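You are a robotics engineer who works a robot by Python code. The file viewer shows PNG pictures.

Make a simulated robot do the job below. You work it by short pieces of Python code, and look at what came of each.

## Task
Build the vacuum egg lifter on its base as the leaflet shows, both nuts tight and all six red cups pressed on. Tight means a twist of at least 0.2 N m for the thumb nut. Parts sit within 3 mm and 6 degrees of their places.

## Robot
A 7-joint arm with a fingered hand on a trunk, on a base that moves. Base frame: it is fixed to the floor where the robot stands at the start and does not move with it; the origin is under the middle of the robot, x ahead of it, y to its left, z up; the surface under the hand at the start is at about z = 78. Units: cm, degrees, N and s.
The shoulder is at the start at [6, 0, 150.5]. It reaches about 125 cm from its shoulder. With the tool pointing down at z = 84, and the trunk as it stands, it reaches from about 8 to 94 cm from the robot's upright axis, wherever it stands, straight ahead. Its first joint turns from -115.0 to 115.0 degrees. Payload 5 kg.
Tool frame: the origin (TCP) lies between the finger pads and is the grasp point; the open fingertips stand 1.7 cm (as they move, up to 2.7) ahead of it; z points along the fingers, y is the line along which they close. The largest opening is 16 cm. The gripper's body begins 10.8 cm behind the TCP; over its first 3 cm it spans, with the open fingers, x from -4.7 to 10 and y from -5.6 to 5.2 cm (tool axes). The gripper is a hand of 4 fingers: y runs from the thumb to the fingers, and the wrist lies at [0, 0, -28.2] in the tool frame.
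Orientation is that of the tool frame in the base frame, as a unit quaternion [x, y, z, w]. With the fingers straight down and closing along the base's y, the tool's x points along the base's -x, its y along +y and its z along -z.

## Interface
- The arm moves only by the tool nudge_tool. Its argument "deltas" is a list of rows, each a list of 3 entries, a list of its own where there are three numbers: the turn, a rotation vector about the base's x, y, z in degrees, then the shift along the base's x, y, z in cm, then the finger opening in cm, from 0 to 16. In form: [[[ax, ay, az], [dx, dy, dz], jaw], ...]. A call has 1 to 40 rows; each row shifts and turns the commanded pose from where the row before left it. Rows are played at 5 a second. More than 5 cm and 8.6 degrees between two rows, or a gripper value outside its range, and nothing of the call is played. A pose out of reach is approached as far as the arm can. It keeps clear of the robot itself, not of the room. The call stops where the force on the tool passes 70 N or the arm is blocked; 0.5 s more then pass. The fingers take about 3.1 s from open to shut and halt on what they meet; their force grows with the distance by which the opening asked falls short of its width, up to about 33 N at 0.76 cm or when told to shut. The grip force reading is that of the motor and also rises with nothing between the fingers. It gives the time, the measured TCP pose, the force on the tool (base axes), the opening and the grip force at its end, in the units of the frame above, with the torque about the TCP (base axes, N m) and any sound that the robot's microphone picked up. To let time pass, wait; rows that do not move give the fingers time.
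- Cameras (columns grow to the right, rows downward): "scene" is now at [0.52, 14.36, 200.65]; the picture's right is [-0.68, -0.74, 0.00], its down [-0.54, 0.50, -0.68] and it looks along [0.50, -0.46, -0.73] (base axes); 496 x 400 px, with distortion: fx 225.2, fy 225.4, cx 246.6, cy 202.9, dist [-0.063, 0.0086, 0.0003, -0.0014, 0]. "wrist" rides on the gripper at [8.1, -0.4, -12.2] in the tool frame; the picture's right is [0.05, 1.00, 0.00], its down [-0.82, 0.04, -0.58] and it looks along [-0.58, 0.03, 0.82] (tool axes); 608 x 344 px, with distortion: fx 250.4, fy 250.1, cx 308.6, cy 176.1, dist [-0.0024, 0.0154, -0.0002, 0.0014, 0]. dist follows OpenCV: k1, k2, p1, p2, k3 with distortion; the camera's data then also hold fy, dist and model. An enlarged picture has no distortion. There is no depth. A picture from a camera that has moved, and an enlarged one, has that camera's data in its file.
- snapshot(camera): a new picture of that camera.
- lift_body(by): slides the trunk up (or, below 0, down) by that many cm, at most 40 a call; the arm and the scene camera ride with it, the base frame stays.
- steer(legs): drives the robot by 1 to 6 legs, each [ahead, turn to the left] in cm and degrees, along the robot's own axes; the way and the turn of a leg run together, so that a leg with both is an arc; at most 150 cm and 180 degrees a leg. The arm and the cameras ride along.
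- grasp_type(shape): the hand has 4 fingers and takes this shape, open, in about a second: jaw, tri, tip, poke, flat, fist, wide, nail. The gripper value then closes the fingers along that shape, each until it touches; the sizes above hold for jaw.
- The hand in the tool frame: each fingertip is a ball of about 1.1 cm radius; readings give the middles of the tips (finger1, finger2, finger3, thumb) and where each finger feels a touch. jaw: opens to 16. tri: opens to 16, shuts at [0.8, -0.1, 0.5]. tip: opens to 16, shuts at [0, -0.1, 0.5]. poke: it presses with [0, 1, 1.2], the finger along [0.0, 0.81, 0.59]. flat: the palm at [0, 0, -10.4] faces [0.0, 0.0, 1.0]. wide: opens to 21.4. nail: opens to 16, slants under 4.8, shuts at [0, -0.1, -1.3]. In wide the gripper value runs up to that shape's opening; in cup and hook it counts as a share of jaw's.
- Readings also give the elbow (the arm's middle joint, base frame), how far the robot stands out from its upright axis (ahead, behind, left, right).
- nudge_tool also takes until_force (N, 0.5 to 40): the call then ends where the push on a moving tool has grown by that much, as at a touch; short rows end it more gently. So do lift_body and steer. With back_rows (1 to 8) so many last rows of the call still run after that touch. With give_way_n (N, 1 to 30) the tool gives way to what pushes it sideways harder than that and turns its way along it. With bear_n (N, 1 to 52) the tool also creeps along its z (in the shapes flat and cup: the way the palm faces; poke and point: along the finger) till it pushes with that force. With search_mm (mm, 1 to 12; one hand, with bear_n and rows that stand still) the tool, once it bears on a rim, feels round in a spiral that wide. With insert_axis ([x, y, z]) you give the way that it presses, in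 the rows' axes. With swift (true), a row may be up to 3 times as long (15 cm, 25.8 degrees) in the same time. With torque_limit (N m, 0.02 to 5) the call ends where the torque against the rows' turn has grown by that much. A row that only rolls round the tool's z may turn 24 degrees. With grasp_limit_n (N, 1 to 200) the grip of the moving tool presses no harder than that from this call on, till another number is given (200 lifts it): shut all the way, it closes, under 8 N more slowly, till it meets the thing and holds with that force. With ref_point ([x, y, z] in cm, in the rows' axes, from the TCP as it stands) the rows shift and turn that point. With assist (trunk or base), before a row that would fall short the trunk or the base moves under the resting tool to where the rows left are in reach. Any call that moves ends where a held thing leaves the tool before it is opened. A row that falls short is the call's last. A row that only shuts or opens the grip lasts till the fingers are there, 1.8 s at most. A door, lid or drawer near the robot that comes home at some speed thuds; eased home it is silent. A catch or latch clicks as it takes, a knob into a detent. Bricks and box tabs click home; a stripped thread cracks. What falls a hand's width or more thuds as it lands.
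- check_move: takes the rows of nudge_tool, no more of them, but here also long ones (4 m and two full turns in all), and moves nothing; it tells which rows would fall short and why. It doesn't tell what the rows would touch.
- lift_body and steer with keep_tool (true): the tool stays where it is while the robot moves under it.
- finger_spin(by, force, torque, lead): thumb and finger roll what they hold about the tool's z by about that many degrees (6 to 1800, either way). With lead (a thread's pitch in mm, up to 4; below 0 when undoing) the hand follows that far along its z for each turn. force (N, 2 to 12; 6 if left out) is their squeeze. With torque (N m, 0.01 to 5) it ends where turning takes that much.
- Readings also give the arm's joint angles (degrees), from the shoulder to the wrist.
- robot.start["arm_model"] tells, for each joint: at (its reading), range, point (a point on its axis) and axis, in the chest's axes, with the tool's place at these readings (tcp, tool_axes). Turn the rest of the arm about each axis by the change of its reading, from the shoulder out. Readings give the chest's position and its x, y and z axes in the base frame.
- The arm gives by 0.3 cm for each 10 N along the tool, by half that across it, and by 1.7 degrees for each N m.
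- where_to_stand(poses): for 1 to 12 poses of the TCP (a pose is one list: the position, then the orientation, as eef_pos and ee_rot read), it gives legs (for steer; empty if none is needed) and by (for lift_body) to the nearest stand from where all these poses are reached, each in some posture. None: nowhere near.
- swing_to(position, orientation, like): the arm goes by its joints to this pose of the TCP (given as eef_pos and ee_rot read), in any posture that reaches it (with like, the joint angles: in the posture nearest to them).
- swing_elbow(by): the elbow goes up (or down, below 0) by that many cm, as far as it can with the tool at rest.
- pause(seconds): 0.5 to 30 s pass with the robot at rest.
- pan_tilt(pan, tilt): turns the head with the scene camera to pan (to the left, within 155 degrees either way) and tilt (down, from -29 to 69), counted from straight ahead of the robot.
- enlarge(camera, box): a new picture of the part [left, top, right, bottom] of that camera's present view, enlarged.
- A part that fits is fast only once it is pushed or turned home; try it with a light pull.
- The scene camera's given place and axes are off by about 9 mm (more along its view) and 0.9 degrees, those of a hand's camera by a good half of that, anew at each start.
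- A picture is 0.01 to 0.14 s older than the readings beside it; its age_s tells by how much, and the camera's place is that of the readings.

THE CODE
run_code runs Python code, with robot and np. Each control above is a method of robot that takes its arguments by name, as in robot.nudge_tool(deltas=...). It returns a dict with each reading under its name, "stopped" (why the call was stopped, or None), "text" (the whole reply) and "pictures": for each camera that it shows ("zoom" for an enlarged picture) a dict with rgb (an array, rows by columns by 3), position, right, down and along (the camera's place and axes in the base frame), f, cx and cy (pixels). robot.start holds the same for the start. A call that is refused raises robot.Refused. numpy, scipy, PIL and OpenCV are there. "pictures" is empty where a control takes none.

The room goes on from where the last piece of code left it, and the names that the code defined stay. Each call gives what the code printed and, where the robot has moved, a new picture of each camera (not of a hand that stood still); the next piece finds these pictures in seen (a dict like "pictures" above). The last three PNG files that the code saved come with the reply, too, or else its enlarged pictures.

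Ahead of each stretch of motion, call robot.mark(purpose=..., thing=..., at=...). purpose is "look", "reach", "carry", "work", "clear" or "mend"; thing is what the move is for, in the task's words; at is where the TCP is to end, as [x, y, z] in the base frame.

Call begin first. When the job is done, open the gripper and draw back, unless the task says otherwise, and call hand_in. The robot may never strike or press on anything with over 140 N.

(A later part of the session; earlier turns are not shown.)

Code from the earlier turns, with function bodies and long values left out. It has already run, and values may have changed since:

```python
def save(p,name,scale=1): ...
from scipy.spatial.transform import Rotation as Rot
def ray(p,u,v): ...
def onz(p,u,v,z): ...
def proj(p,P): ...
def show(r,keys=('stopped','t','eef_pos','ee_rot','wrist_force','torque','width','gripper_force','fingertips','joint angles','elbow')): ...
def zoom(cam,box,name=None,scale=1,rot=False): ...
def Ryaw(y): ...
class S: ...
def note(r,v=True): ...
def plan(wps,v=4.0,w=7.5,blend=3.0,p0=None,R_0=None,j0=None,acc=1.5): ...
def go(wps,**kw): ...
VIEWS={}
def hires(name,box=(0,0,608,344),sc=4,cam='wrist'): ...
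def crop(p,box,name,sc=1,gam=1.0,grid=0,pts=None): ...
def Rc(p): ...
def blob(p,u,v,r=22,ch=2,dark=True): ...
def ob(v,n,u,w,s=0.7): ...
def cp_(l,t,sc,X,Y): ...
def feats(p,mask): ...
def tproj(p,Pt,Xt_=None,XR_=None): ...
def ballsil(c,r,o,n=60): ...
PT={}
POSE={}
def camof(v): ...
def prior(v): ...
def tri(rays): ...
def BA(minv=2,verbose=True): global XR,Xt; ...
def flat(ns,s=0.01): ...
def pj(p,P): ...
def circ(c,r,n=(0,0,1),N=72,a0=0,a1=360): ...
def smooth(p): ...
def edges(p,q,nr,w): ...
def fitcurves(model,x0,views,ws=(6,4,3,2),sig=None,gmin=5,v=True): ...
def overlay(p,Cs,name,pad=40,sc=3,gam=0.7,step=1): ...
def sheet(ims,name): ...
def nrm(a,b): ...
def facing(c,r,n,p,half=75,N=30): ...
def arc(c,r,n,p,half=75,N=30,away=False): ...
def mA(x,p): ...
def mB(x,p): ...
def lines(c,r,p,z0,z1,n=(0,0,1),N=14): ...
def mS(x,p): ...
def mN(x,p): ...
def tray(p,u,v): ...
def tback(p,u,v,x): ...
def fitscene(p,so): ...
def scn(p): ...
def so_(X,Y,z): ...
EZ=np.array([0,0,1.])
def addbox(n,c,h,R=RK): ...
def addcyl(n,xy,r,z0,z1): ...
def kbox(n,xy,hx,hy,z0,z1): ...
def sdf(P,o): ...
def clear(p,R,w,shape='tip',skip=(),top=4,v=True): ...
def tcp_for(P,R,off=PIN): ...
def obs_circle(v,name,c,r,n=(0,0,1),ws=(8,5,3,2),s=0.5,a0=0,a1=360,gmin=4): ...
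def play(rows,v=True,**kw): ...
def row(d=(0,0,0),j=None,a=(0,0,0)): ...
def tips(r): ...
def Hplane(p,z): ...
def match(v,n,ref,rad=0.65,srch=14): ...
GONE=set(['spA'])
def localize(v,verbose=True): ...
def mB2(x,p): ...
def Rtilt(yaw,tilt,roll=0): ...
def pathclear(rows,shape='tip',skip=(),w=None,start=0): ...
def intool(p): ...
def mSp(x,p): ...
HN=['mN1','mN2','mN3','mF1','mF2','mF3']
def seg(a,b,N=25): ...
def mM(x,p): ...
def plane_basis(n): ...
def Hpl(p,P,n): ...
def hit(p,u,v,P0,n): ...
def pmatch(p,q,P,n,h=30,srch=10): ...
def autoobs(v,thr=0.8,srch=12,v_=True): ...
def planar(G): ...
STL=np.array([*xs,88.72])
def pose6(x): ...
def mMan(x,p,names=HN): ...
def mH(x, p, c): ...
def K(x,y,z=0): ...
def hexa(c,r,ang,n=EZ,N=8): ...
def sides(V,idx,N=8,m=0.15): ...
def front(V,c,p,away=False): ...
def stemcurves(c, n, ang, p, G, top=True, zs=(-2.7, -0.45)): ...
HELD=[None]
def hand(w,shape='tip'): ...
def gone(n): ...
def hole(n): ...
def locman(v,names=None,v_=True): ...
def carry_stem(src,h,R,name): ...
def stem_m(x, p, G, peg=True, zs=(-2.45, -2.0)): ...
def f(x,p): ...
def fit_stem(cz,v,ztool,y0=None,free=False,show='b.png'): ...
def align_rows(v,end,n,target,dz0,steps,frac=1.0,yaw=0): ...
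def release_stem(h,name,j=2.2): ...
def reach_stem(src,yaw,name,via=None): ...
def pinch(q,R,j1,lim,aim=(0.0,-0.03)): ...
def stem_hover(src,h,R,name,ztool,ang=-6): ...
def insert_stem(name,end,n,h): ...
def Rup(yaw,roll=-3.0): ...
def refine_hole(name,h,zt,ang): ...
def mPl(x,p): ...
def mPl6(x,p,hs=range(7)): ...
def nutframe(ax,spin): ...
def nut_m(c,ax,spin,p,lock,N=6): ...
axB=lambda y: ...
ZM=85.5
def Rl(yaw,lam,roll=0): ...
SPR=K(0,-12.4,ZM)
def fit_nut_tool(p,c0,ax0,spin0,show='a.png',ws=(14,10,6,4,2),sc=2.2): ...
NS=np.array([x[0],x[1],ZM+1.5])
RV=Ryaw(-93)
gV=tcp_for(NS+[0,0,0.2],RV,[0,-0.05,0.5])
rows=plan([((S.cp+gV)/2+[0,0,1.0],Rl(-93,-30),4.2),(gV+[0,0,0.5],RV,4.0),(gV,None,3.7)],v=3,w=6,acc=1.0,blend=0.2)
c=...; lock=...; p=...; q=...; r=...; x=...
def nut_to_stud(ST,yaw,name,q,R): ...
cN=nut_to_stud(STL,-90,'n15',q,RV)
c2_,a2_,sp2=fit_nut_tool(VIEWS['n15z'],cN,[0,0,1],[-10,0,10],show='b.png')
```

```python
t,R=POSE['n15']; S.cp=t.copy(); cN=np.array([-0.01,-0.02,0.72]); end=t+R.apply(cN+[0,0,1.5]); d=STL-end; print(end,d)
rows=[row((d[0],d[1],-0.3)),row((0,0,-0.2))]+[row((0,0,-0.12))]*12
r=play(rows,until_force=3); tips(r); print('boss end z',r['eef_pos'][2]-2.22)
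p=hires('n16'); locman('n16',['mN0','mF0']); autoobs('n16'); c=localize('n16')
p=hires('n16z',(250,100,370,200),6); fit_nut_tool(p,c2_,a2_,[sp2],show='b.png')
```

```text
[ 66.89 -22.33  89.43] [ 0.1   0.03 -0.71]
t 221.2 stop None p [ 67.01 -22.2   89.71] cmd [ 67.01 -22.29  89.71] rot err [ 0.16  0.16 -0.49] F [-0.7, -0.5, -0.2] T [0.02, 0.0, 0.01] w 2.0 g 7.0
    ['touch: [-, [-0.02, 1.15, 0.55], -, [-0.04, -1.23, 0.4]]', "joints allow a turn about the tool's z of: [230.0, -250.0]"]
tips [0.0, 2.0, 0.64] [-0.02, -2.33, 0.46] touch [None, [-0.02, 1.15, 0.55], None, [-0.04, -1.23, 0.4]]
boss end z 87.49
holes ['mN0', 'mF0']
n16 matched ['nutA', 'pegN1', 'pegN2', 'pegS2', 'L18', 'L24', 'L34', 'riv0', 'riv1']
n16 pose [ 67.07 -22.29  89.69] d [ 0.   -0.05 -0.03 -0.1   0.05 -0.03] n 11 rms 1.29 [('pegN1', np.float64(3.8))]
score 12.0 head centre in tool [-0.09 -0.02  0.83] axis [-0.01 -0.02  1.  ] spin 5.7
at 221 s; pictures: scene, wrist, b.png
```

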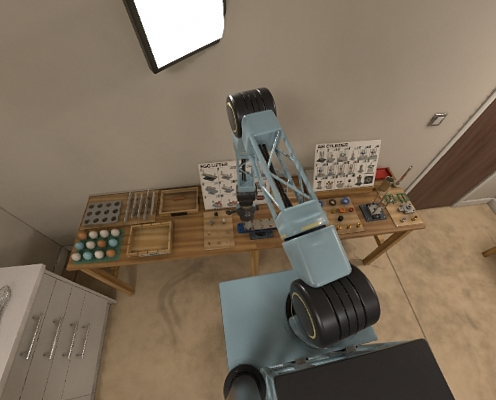

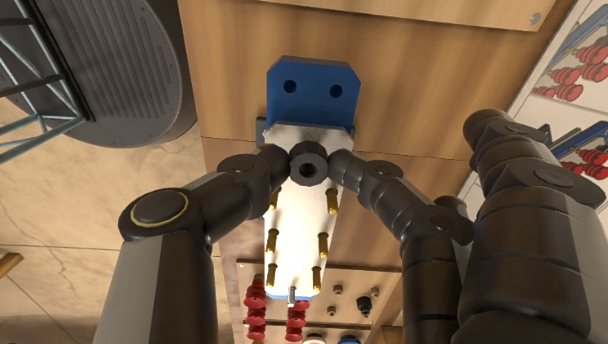

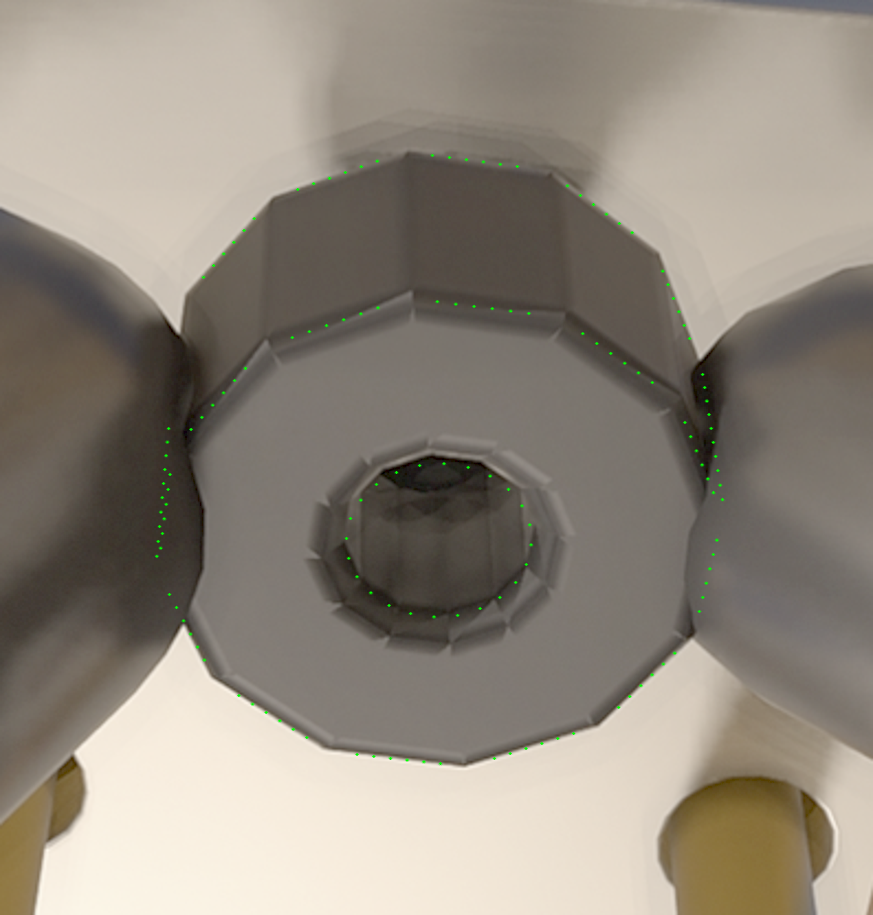

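```python
S.cp=POSE['n16'][0].copy()
r=play([row((0,0,-0.08))]*9,until_force=2.5); tips(r); print('boss end z',r['eef_pos'][2]-2.22)
p=hires('n17'); locman('n17',['mN0','mF0']); autoobs('n17'); c=localize('n17')
p=hires('n17z',(250,100,370,200),6); fit_nut_tool(p,c2_,a2_,[sp2],show='b.png')
```

```text
t 222.2 stop stopped in row 3: the force on the tool changed by as much as was asked; the commanded pose now lies on the row's line, as far along as the tool got p [ 66.95 -22.27  89.72] cmd [ 66.95 -22.27  89.72] rot err [ 0.24  0.08 -0.49] F [-0.6, 0.2, -0.9] T [0.01, -0.03, -0.02] w 1.98 g 6.9
    ['touch: [-, [-0.03, 1.21, 0.56], -, [0.0, -1.21, 0.33]]', "joints allow a turn about the tool's z of: [230.0, -250.0]", "stopped in row 3: the force on the tool changed by as much as was asked; the commanded pose now lies on the row's line, as far along as the tool got"]
tips [0.0, 2.0, 0.64] [-0.02, -2.33, 0.46] touch [None, [-0.03, 1.21, 0.56], None, [0.0, -1.21, 0.33]]
boss end z 87.5
holes ['mN0', 'mF0']
n17 matched ['nutA', 'pegN1', 'pegN2', 'pegS2', 'L18', 'L24', 'L34', 'riv0', 'riv1']
n17 pose [ 67.05 -22.3   89.63] d [ 0.04  0.   -0.04 -0.08  0.06 -0.03] n 11 rms 1.4 [('pegN1', np.float64(3.9)), ('pegN2', np.float64(2.2))]
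score 12.2 head centre in tool [-0.1  -0.05  0.86] axis [-0.  0.  1.] spin 5.6
at 222 s; pictures: scene, wrist, b.png
```

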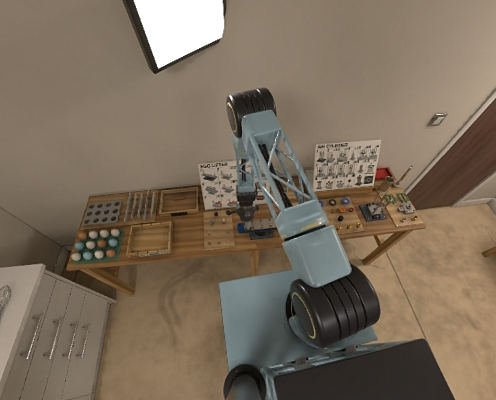

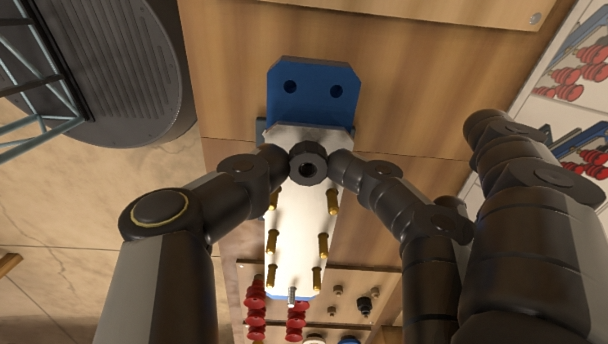

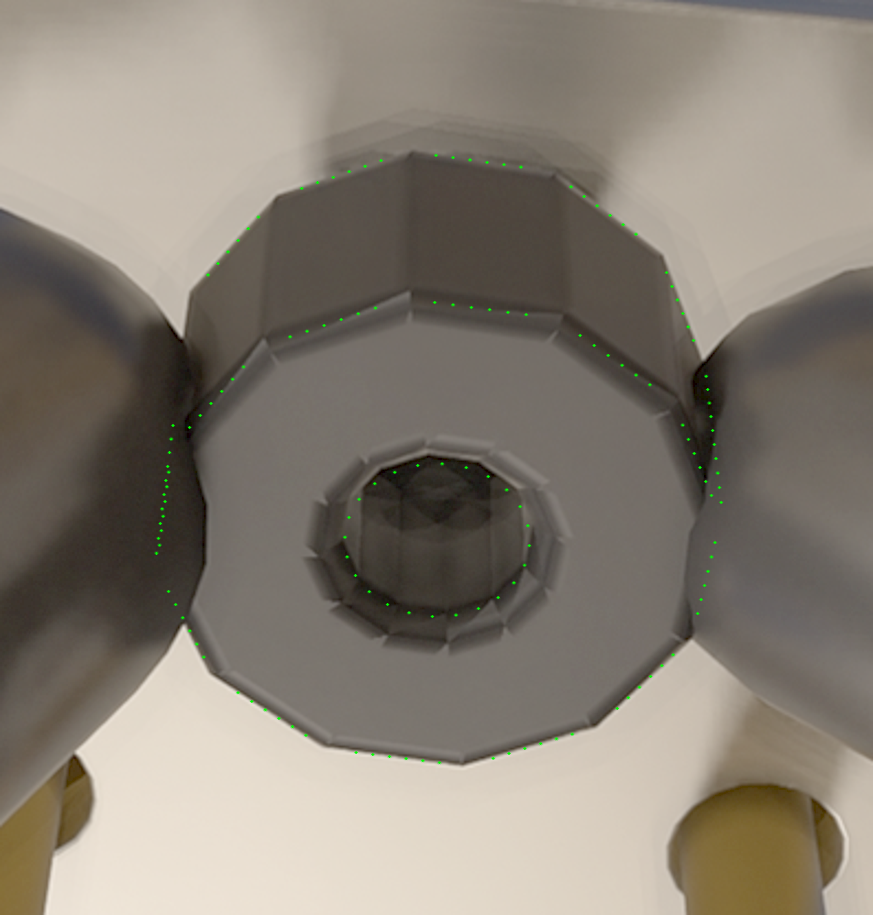

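```python
S.cp=POSE['n17'][0].copy(); HELD[0]=None
robot.mark(purpose='work',thing='thumb nut',at=(S.cp-[0,0,0.5]).tolist())
r=robot.finger_spin(by=720,force=6,torque=0.08,lead=1.25); S.cp=np.array(r['eef_pos']); S.jaw=r['width']; note(r); tips(r)
def nut_height(name,ST,z0):
    p=hires(name); locman(name,['mN0','mF0']); autoobs(name,v_=False); c=localize(name); S.cp=POSE[name][0].copy()
    hires(name+'z',(250,100,370,200),6); POSE[name+'z']=POSE[name]; c=camof(name+'z'); best=None
    for sp in (-10,0,10):
        lock={}; m=lambda x,p,lock=lock: nut_m([ST[0]+x[2],ST[1]+x[3],x[0]],-EZ,x[1],p,lock)
        x=fitcurves(m,[z0,sp,0,0],[c],ws=(14,10,6,3,2),gmin=2.5,v=False,sig=[10,100,0.002,0.002])
        e=np.concatenate([(lambda q:edges(c,q,(lambda tg:np.stack([tg[:,1],-tg[:,0]],1)/np.linalg.norm(tg,axis=1)[:,None])(np.gradient(q,axis=0)),1)[1])(pj(c,C)) for C in m(x,c)])
        s_=np.minimum(e,15).mean()
        if best is None or s_>best[0]: best=(s_,x,m)
    s_,x,m=best; print('nut: boss end z',round(x[0]-1.5,3),'spin',round(x[1],1),'off',x[2:],'score',round(s_,1)); overlay(c,m(x,c),'b.png',sc=2.2,pad=90,gam=0.5)
nut_height('n18',STL,88.7)
```

```text
t 285.2 stop the twist at the wrist rose to the torque asked for p [ 66.58 -21.43  89.84] cmd [ 66.58 -21.43  89.84] rot err [ -0.77  -0.43 -62.34] F [-6.8, 20.5, 13.3] T [-0.48, -0.21, 0.08] w 6.99 g 0.1
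    ['mean force: [-4.21, 10.43, 7.11]', 'touch: [-, [-0.15, 5.4, 0.84], -, -]', 'fingers rolled: 481.0', 'strokes: 6', 'stopped: the twist at the wrist rose to the torque asked for']
tips [-0.03, 4.45, 0.63] [0.01, -4.87, 0.32] touch [None, [-0.15, 5.4, 0.84], None, None]
holes ['mN0', 'mF0']
n18 pose [ 66.75 -21.37  89.69] d [ 0.12  0.09 -0.13 -0.08 -0.02 -0.05] n 3 rms 1.85 [('hN0', np.float64(3.0))]
nut: boss end z 87.149 spin 17.2 off [-0.02 -0.01] score 14.5
at 285 s; pictures: scene, wrist, b.png
```

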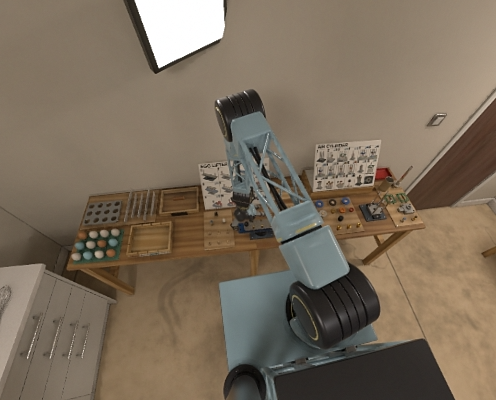

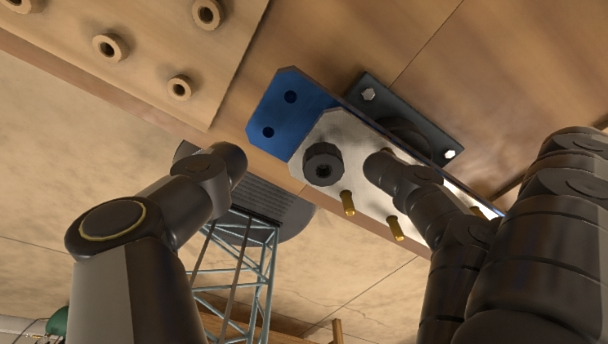

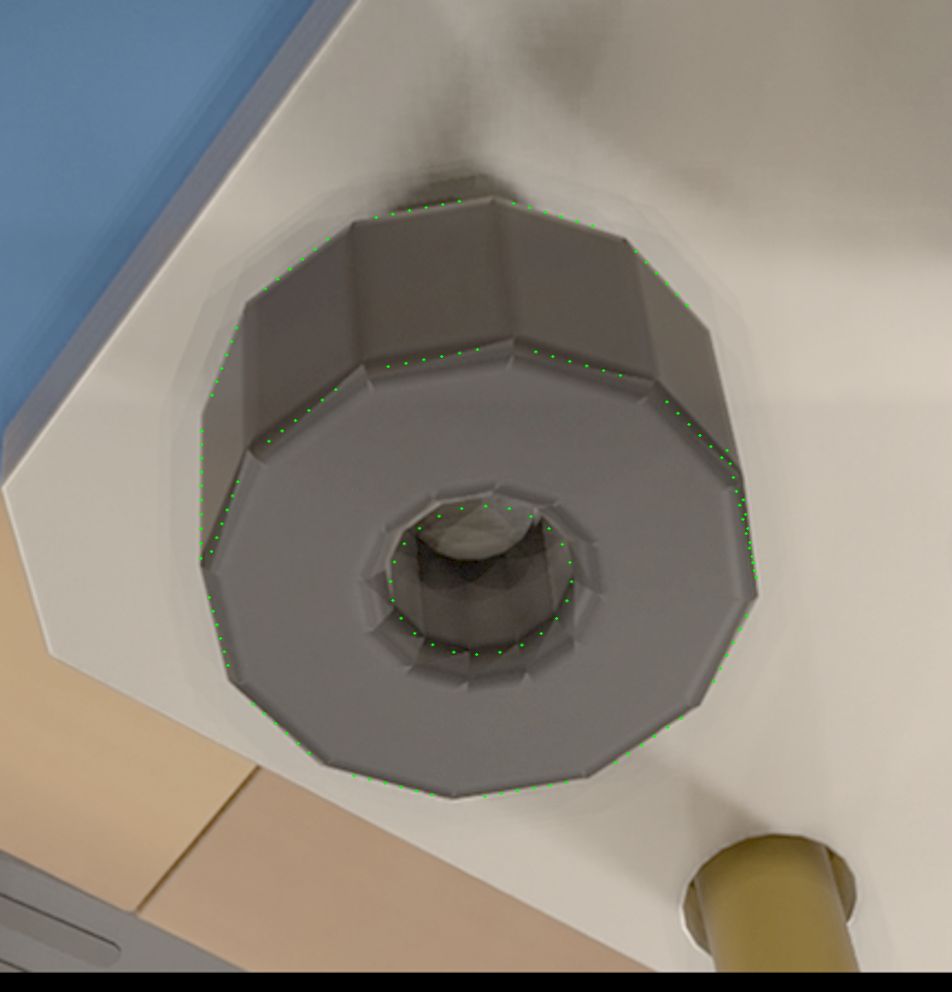

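```python
print(S.last['text'])
S.cR=Rot.from_quat(S.last['ee_rot']); S.jaw=7.0
robot.mark(purpose='mend',thing='thumb nut',at=[67,-22.2,89.6])
r=play([row(j=5.0)]); tips(r); print(r['fingertips'])
S.cR=Rot.from_quat(r['ee_rot']); S.cp=np.array(r['eef_pos']); print(S.cR.as_euler('zyx',degrees=True), S.cR.apply([0,1,0]), S.cR.apply([0,0,1]))
nut_height('n19',STL,88.7)
crop(VIEWS['n19'],(600,150,2000,1100),'a.png',1,gam=0.7,pts=pj(camof('n19'),np.array([hole(n)+[0,0,3.45] for n in HN]+[hole('mN0'),hole('mF0')])))
```

```text
t: 285.2
eef_pos: [66.58, -21.43, 89.84]
ee_rot: [0.971, 0.239, -0.002, 0.007]
wrist_force: [-6.8, 20.5, 13.3]
mean force: [-4.21, 10.43, 7.11]
torque: [-0.48, -0.21, 0.08]
width: 6.99
gripper_force: 0.1
shape: tip
fingertips: [[2.95, 12.43, -1.53], [-0.03, 4.45, 0.63], [-3.05, 12.49, -1.48], [0.01, -4.87, 0.32]]
touch: [-, [-0.15, 5.4, 0.84], -, -]
joint angles: [-13.8, 70.4, -4.1, 105.9, 36.9, 5.1, 37.8]
elbow: [58.76, -19.54, 163.29]
trunk travel left (down, up): [-86.2, 12.8]
robot x, y, heading: [5.5, -30.69, -0.3]
stands out: [71.0, 31.0, 35.0, 35.0]
chest position: [5.67, -30.57, 150.74]
chest axes: [[1.0, -0.0023, 0.0009], [0.0024, 1.0, -0.0012], [-0.0009, 0.0012, 1.0]]
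head pan, tilt: [-10.1, 55.1]
fingers rolled: 481.0
strokes: 6
stopped: the twist at the wrist rose to the torque asked for
t 286.3 stop None p [ 67.01 -22.09  89.48] cmd [ 66.75 -21.37  89.69] rot err [ 0.2   0.16 -0.36] F [-1.7, 3.0, 2.9] T [-0.13, -0.09, 0.02] w 4.85 g 0.1
    ['mean force: [-2.45, 8.13, 8.09]', 'touch: [-, [-0.06, 4.54, 0.42], -, -]', "joints allow a turn about the tool's z of: [170.0, -310.0]"]
tips [-0.07, 3.04, 0.46] [0.0, -3.76, 0.45] touch [None, [-0.06, 4.54, 0.42], None, None]
[[3.04, 12.11, -1.04], [-0.07, 3.04, 0.46], [-3.0, 12.46, -1.42], [0.0, -3.76, 0.45]]
[-27.3   -0.2  179.36] [ 0.46 -0.89  0.01] [-0.   -0.01 -1.  ]
holes ['mN0', 'mF0']
n19 pose [ 67.07 -22.09  89.39] d [ 0.02  0.09 -0.08 -0.08  0.   -0.1 ] n 3 rms 0.96 []
nut: boss end z 87.133 spin -12.1 off [-0.01  0.02] score 14.7
at 286 s; pictures: scene, wrist, b.png, a.png
```

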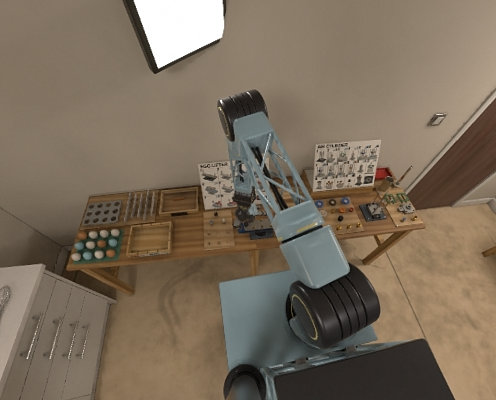

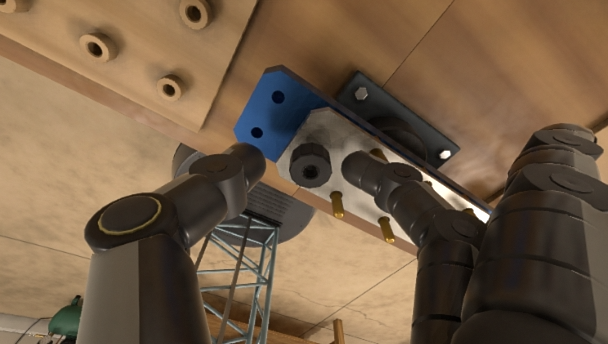

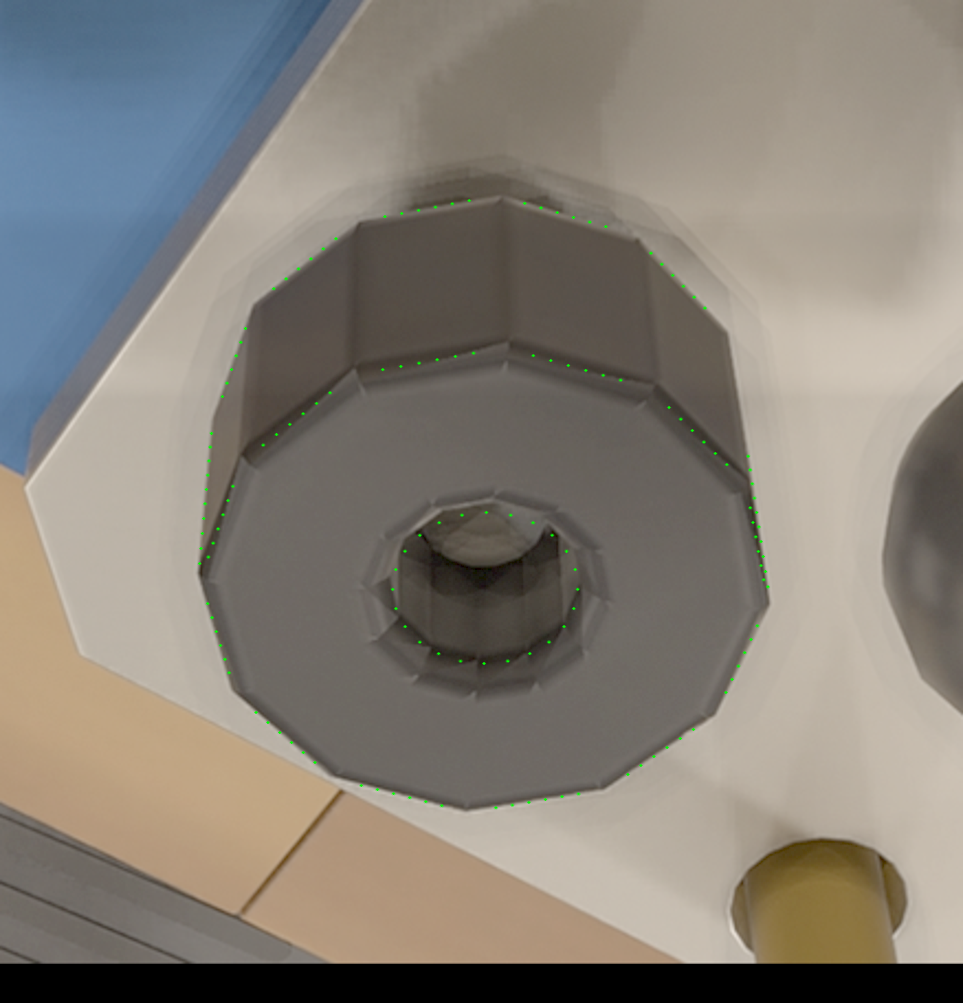

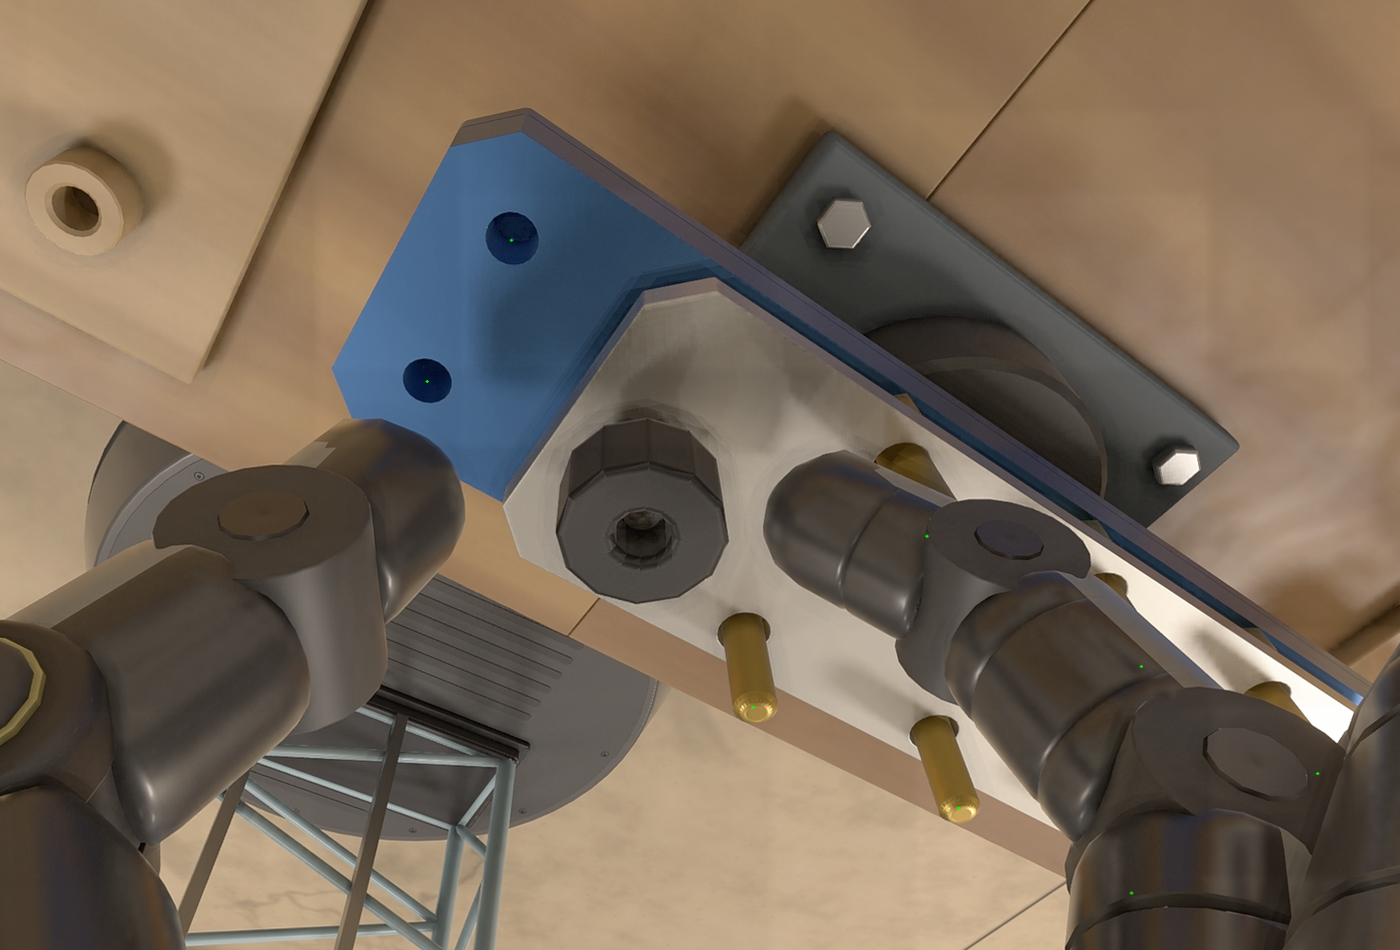

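```python
S.cR=Ryaw(-152.7); S.cp=np.array([67.05,-22.27,89.35])
r=play([row(j=3.1)]); tips(r)
t=r.get('touch')
rows=[row(a=(0,0,a),j=3.1) for a in (5,11,15,15,15,15,11,4.7)]
r=play(rows,torque_limit=0.25); tips(r); print(S.cR.as_euler('zyx',degrees=True),S.R.apply([0,1,0]))
nut_height('n20',STL,88.63); print('stud in tool',POSE['n20'][1].inv().apply(STL-POSE['n20'][0]))
```

```text
t 287.6 stop None p [ 67.   -22.37  89.31] cmd [ 67.05 -22.27  89.35] rot err [-0.44  0.36 -0.01] F [-0.6, 1.3, 0.2] T [0.01, -0.01, 0.01] w 3.23 g 0.1
    ['mean force: [-0.38, 1.39, 2.16]', 'touch: [-, [-0.06, 4.25, 0.31], -, -]', "joints allow a turn about the tool's z of: [170.0, -310.0]"]
tips [0.0, 2.41, 0.67] [-0.03, -2.88, 0.45] touch [None, [-0.06, 4.25, 0.31], None, None]
t 289.7 stop None p [ 66.97 -22.32  89.35] cmd [ 67.05 -22.27  89.35] rot err [-0.49 -0.38  0.23] F [0.3, 0.0, 0.7] T [-0.02, -0.03, 0.02] w 3.24 g 0.1
    ["joints allow a turn about the tool's z of: [260.0, -220.0]"]
tips [-0.02, 2.66, 0.63] [-0.03, -2.88, 0.45] touch None
[-119.    0. -180.] [0.87 0.49 0.  ]
holes ['mN0', 'mF0']
n20 pose [ 67.04 -22.34  89.26] d [-0.04 -0.03 -0.08 -0.05 -0.07 -0.1 ] n 18 rms 1.49 [('pegN1', np.float64(4.0)), ('boltNL', np.float64(3.0))]
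nut: boss end z 87.096 spin 17.3 off [ 0.04 -0.  ] score 14.5
stud in tool [ 0.07 -0.03  0.54]
at 290 s; pictures: scene, wrist, b.png
```

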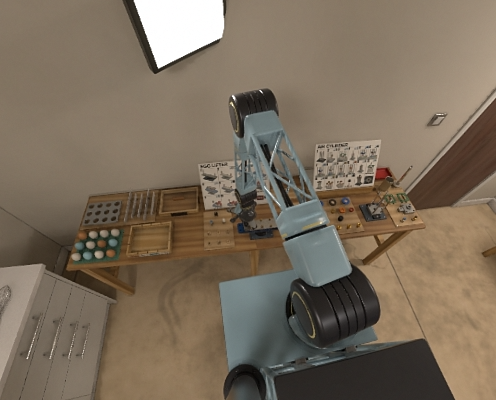

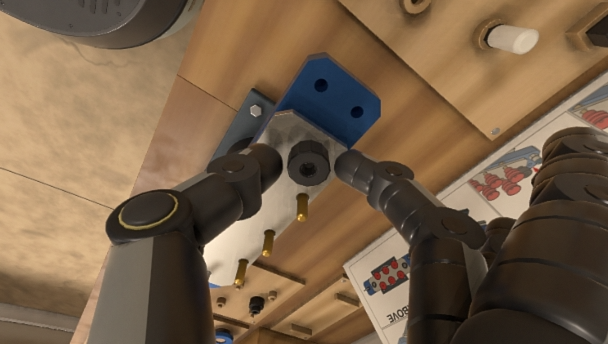

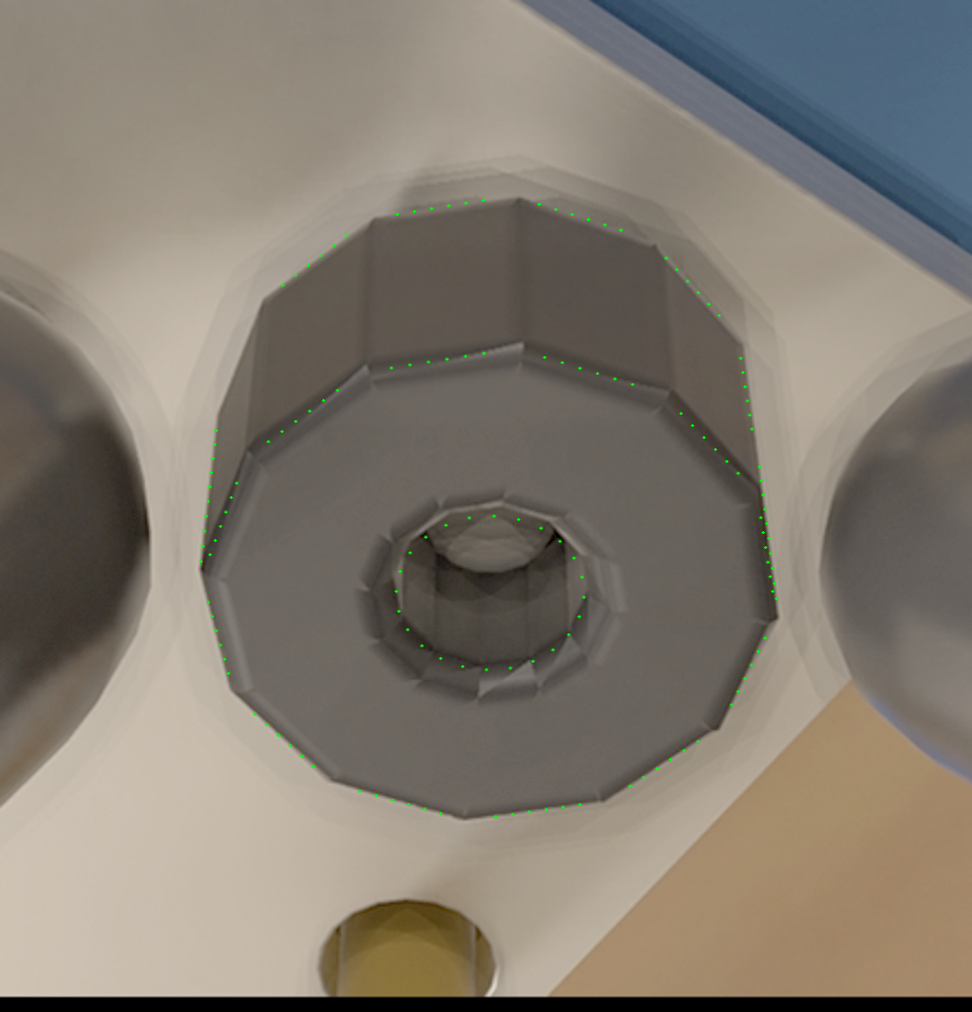

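```python
def yaw_now(): 
    y=S.R.apply([0,1,0]); return np.degrees(np.arctan2(y[1],y[0]))-90
def turn_rows(a,j,dz=0,prof=(0.09,0.2,0.22,0.22,0.18,0.09)): return [row((0,0,dz*f),j=j,a=(0,0,a*f)) for f in prof]
def stroke(a,lim=0.12,grip=12,dz=-0.022):
    r=play([row(j=0)]+turn_rows(a,0,dz,prof=(0.07,0.14,0.16,0.16,0.16,0.15,0.1,0.06)),v=False,grasp_limit_n=grip,torque_limit=lim)
    print('turn: yaw',round(yaw_now(),1),'stop',r['stopped'],'F',r['wrist_force'],'T',r['torque'],'w',r['width'],'g',r['gripper_force'],'z',r['eef_pos'][2],'touch',[i for i,t in enumerate(r.get('touch') or []) if t], r.get('sound'))
    return r
def back(y_to,fix=(0,0,0),tilt=(0,0)):
    a=y_to-yaw_now(); rows=[row(j=3.25)]+turn_rows(a,3.25)
    rows[2][1]=list(map(float,fix)); 
    if np.any(tilt): rows.append(row(j=3.25,a=(tilt[0],tilt[1],0)))
    r=play(rows,v=False); t=r.get('touch')
    print('  back: yaw',round(yaw_now(),1),'p',r['eef_pos'],'F',r['wrist_force'],'touch',t); return r
robot.mark(purpose='work',thing='thumb nut',at=[67,-22.3,89.1])
r=play([row((-0.04,0.04,0),a=(0.45,0.35,0))],v=False); S.cR=Ryaw(-61)
for k in range(3):
    r=stroke(-67)
    if r['stopped']: break
    r=back(-61)
    if r.get('touch'): break
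nut_height('n21',STL,88.6); print('stud in tool',POSE['n21'][1].inv().apply(STL-POSE['n21'][0]))
```

```text
turn: yaw -127.9 stop None F [-1.0, -0.3, 0.0] T [-0.01, -0.05, 0.06] w 2.31 g 11.9 z 89.32 touch [1, 3] None
  back: yaw -60.7 p [67.08, -22.26, 89.4] F [-0.4, -0.1, 0.0] touch None
turn: yaw -128.0 stop None F [-1.1, -0.9, 0.1] T [0.0, 0.0, 0.05] w 1.93 g 12.4 z 89.36 touch [1, 3] None
  back: yaw -60.8 p [67.04, -22.29, 89.42] F [0.2, 0.1, 0.0] touch None
turn: yaw -128.2 stop None F [-1.2, -1.2, 0.6] T [-0.02, 0.02, 0.01] w 2.14 g 11.7 z 89.41 touch [1, 3] None
  back: yaw -60.5 p [66.96, -22.26, 89.3] F [0.3, 0.6, -0.1] touch None
holes ['mN0', 'mF0']
n21 pose [ 67.08 -22.15  89.31] d [ 0.04  0.11  0.04 -0.12 -0.06 -0.06] n 17 rms 1.54 [('pegN1', np.float64(3.9)), ('boltNL', np.float64(3.3))]
nut: boss end z 87.009 spin 6.0 off [ 0.04 -0.  ] score 14.2
stud in tool [-0.08 -0.15  0.59]
at 307 s; pictures: scene, wrist, b.png
```

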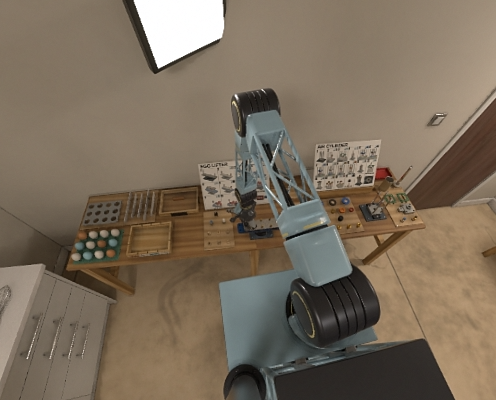

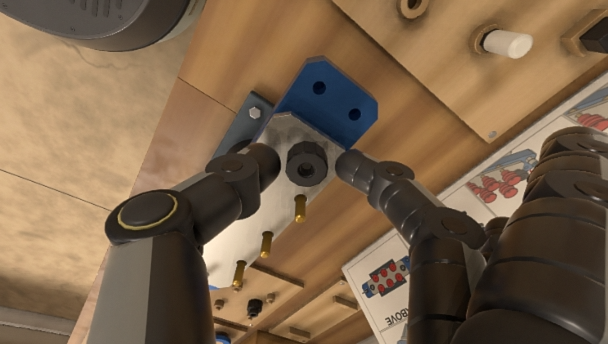

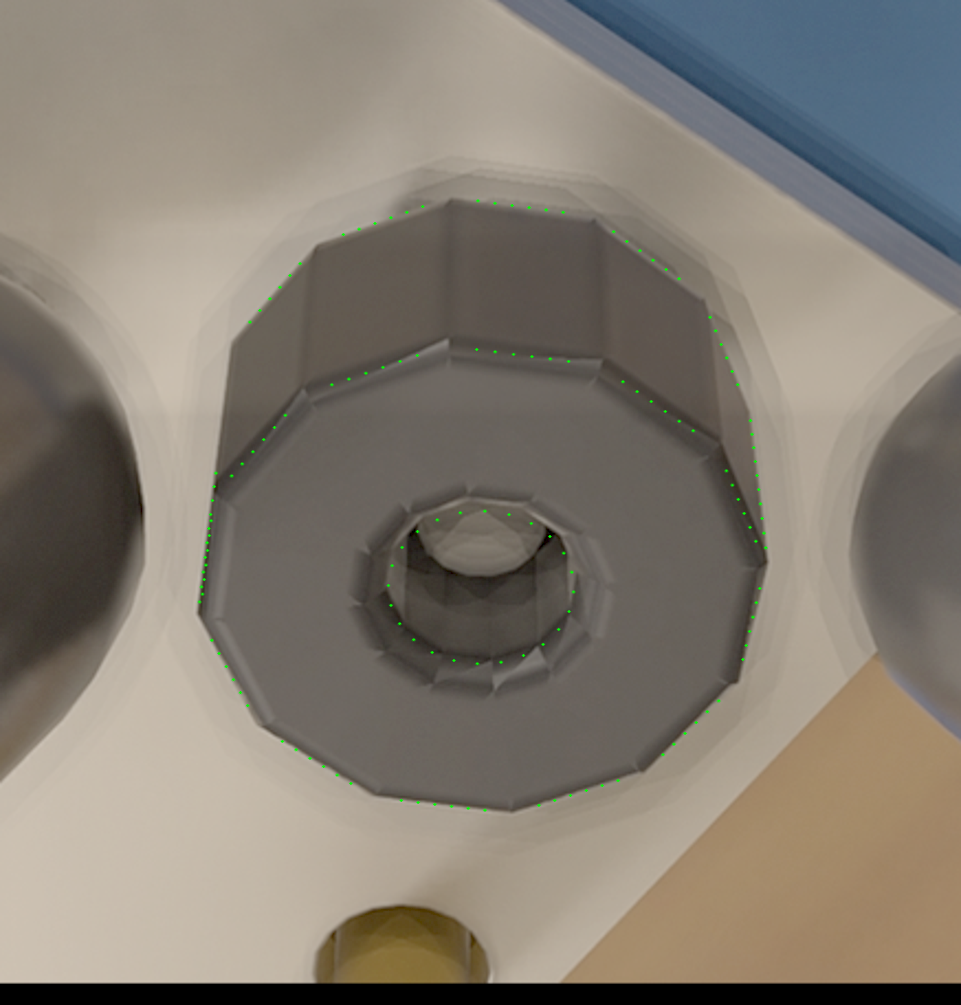

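```python
r=play([row((-0.06,-0.1,-0.1),j=3.0)],v=False)
for k in range(9):
    r=stroke(-67)
    if r['stopped']: break
    r=back(-61)
    if r.get('touch'): break
print(r['text'])
nut_height('n22',STL,88.45); print('stud in tool',POSE['n22'][1].inv().apply(STL-POSE['n22'][0]))
```

```text
turn: yaw -127.9 stop None F [0.2, 0.3, 0.5] T [0.01, -0.01, 0.0] w 2.05 g 12.0 z 89.27 touch [1, 3] None
  back: yaw -60.9 p [66.78, -22.4, 89.27] F [-0.4, 0.5, -0.2] touch None
turn: yaw -127.8 stop None F [0.0, -0.3, 0.2] T [-0.02, -0.03, -0.01] w 2.08 g 12.2 z 89.06 touch [1, 3] None
  back: yaw -60.8 p [66.77, -22.45, 89.27] F [0.3, -0.7, -0.3] touch None
turn: yaw -128.3 stop None F [-0.9, 3.4, 0.9] T [-0.01, -0.04, 0.05] w 2.12 g 11.8 z 89.19 touch [1, 3] None
  back: yaw -60.7 p [66.95, -22.49, 89.16] F [-0.4, -0.2, -1.4] touch None
turn: yaw -128.0 stop None F [-1.8, -0.1, 0.5] T [0.0, -0.02, 0.04] w 2.03 g 6.7 z 89.16 touch [1, 3] None
  back: yaw -60.7 p [66.88, -22.47, 89.28] F [0.4, 0.6, -0.5] touch None
turn: yaw -127.7 stop None F [-1.1, 2.8, 0.7] T [0.04, -0.01, 0.05] w 2.2 g 11.7 z 89.16 touch [1, 3] None
  back: yaw -60.8 p [66.94, -22.42, 89.17] F [0.4, -0.3, -0.4] touch None
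turn: yaw -127.9 stop None F [-1.1, -0.1, -0.5] T [-0.03, -0.02, 0.02] w 2.07 g 11.6 z 89.12 touch [1, 3] None
  back: yaw -61.1 p [66.86, -22.39, 89.34] F [0.2, -0.5, -0.1] touch None
turn: yaw -127.9 stop None F [-0.9, 1.3, 0.7] T [0.02, 0.0, 0.03] w 2.03 g 11.9 z 89.29 touch [1, 3] None
  back: yaw -61.2 p [66.9, -22.26, 89.36] F [0.2, -0.4, 0.2] touch None
turn: yaw -128.2 stop None F [0.4, 2.4, -0.2] T [-0.01, -0.03, 0.04] w 1.79 g 12.3 z 89.18 touch [1, 3] None
  back: yaw -60.5 p [66.92, -22.4, 89.29] F [-0.6, -0.5, 0.9] touch None
turn: yaw -127.9 stop None F [-2.6, -0.3, 0.2] T [0.0, 0.02, 0.01] w 1.91 g 11.6 z 89.12 touch [1, 3] None
  back: yaw -60.9 p [66.84, -22.35, 89.22] F [0.1, 1.1, 0.3] touch None
t: 357.2
eef_pos: [66.84, -22.35, 89.22]
ee_rot: [0.507, 0.862, 0.001, 0.002]
wrist_force: [0.1, 1.1, 0.3]
torque: [-0.01, 0.01, 0.0]
width: 3.33
gripper_force: 0.0
shape: tip
fingertips: [[2.99, 12.46, -1.5], [0.03, 2.7, 0.79], [-3.02, 12.37, -1.33], [-0.03, -2.92, 0.38]]
joint angles: [-8.2, 70.7, 0.7, 105.8, -10.0, 3.3, -10.7]
elbow: [59.6, -23.9, 163.08]
joints allow a turn about the tool's z of: [260.0, -220.0]
trunk travel left (down, up): [-86.2, 12.8]
robot x, y, heading: [5.5, -30.69, -0.3]
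stands out: [75.2, 31.0, 35.0, 35.0]
chest position: [5.81, -30.83, 150.74]
chest axes: [[1.0, -0.0025, -0.0001], [0.0025, 1.0, -0.0002], [0.0001, 0.0002, 1.0]]
head pan, tilt: [-10.1, 55.1]
holes ['mN0', 'mF0']
n22 pose [ 66.98 -22.3   89.15] d [ 0.01  0.04  0.03 -0.07 -0.07 -0.12] n 17 rms 1.49 [('pegN1', np.float64(3.8)), ('boltNL', np.float64(3.2))]
nut: boss end z 86.802 spin -0.9 off [ 0.04 -0.  ] score 14.2
stud in tool [-0.    0.    0.43]
at 357 s; pictures: scene, wrist, b.png
```

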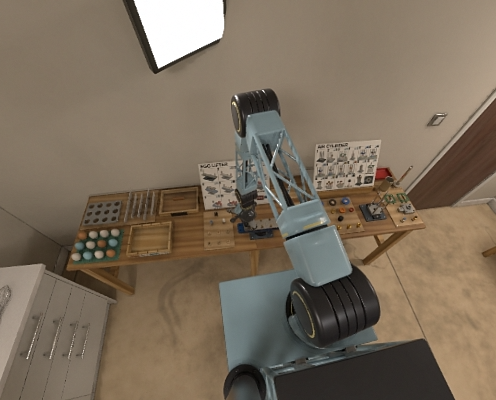

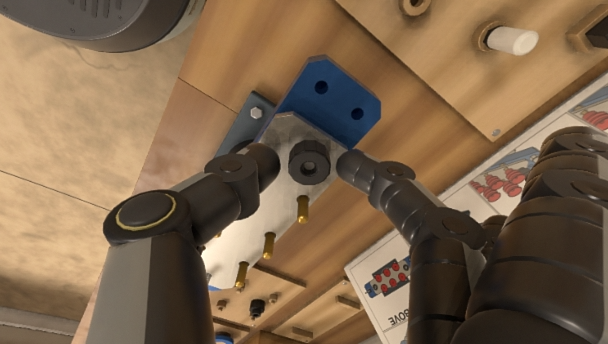

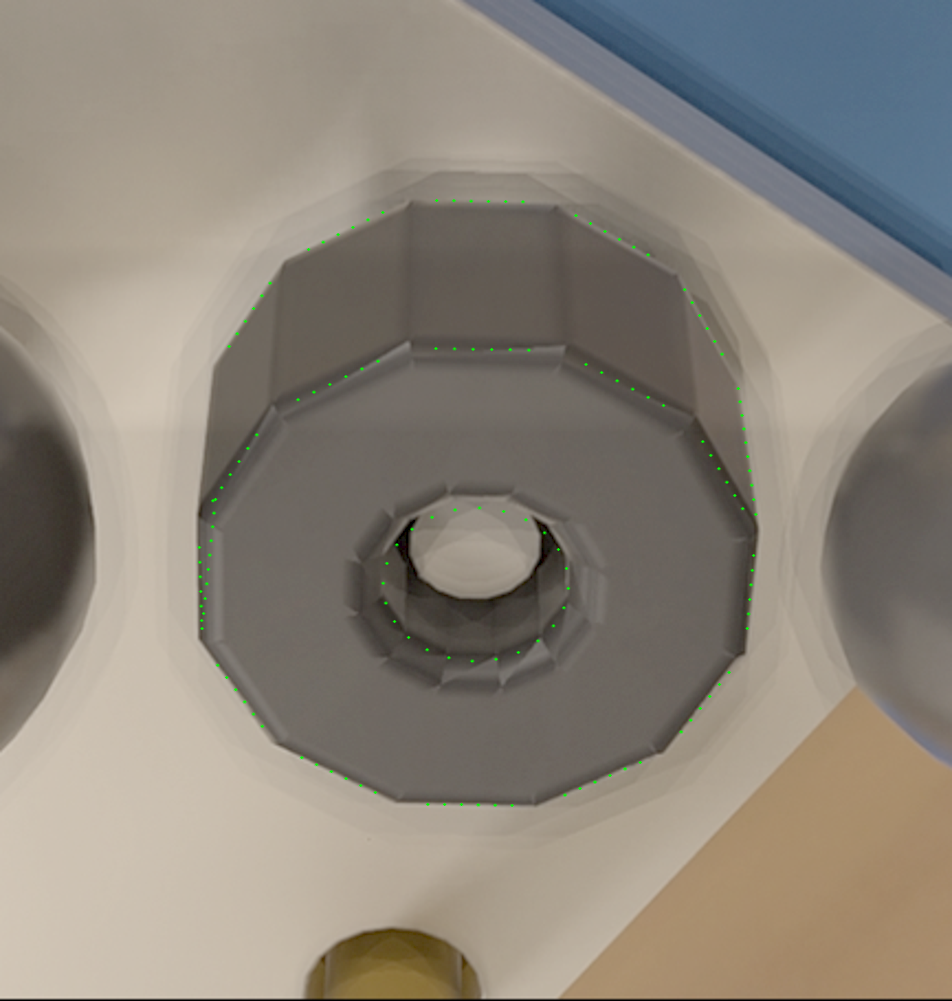

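```python
for k in range(5):
    r=stroke(-67,dz=-0.01)
    if r['stopped']: break
    r=back(-61)
    if r.get('touch'): break
print(r['text'])
nut_height('n23',STL,88.25); print('stud in tool',POSE['n23'][1].inv().apply(STL-POSE['n23'][0]))
```

```text
turn: yaw -128.2 stop None F [0.4, -0.6, 0.0] T [-0.01, -0.03, 0.04] w 2.01 g 12.0 z 89.19 touch [1, 3] None
  back: yaw -60.8 p [66.84, -22.3, 89.26] F [-0.3, 0.1, -0.5] touch None
turn: yaw -127.9 stop None F [0.5, 2.9, 1.1] T [0.02, -0.02, 0.04] w 2.21 g 11.9 z 89.22 touch [1, 3] None
  back: yaw -60.8 p [66.84, -22.27, 89.27] F [-0.3, -0.1, 0.2] touch None
turn: yaw -127.8 stop stopped in row 9: the torque grew by the amount asked; the commanded pose is now the measured one F [0.1, 1.9, 0.1] T [0.04, 0.04, 0.18] w 1.9 g 12.3 z 89.12 touch [1, 3] None
t: 371.8
eef_pos: [66.89, -22.4, 89.12]
ee_rot: [0.898, 0.44, 0.003, -0.001]
wrist_force: [0.1, 1.9, 0.1]
torque: [0.04, 0.04, 0.18]
width: 1.9
gripper_force: 12.3
shape: tip
fingertips: [[2.95, 10.09, 0.34], [-0.03, 2.02, 0.61], [-2.97, 9.49, 0.38], [-0.04, -2.16, 0.41]]
touch: [-, [-0.13, 1.25, 0.6], -, [0.17, -1.2, 0.33]]
joint angles: [-9.9, 70.8, -1.3, 105.7, 23.0, 3.6, 24.1]
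elbow: [59.55, -22.69, 163.18]
joints allow a turn about the tool's z of: [200.0, -290.0]
trunk travel left (down, up): [-86.2, 12.8]
robot x, y, heading: [5.5, -30.69, -0.3]
stands out: [72.7, 31.0, 35.0, 35.0]
chest position: [5.81, -30.84, 150.74]
chest axes: [[1.0, -0.0026, -0.0001], [0.0026, 1.0, -0.0002], [0.0001, 0.0002, 1.0]]
head pan, tilt: [-10.1, 55.1]
stopped in row 9: the torque grew by the amount asked; the commanded pose is now the measured one
holes ['mN0', 'mF0']
n23 pose [ 67.   -22.27  89.11] d [ 0.04  0.11 -0.03 -0.04 -0.01 -0.17] n 3 rms 0.56 []
nut: boss end z 86.757 spin 9.8 off [-0.01  0.  ] score 12.4
stud in tool [-0.03  0.01  0.39]
at 372 s; pictures: scene, wrist, b.png
```

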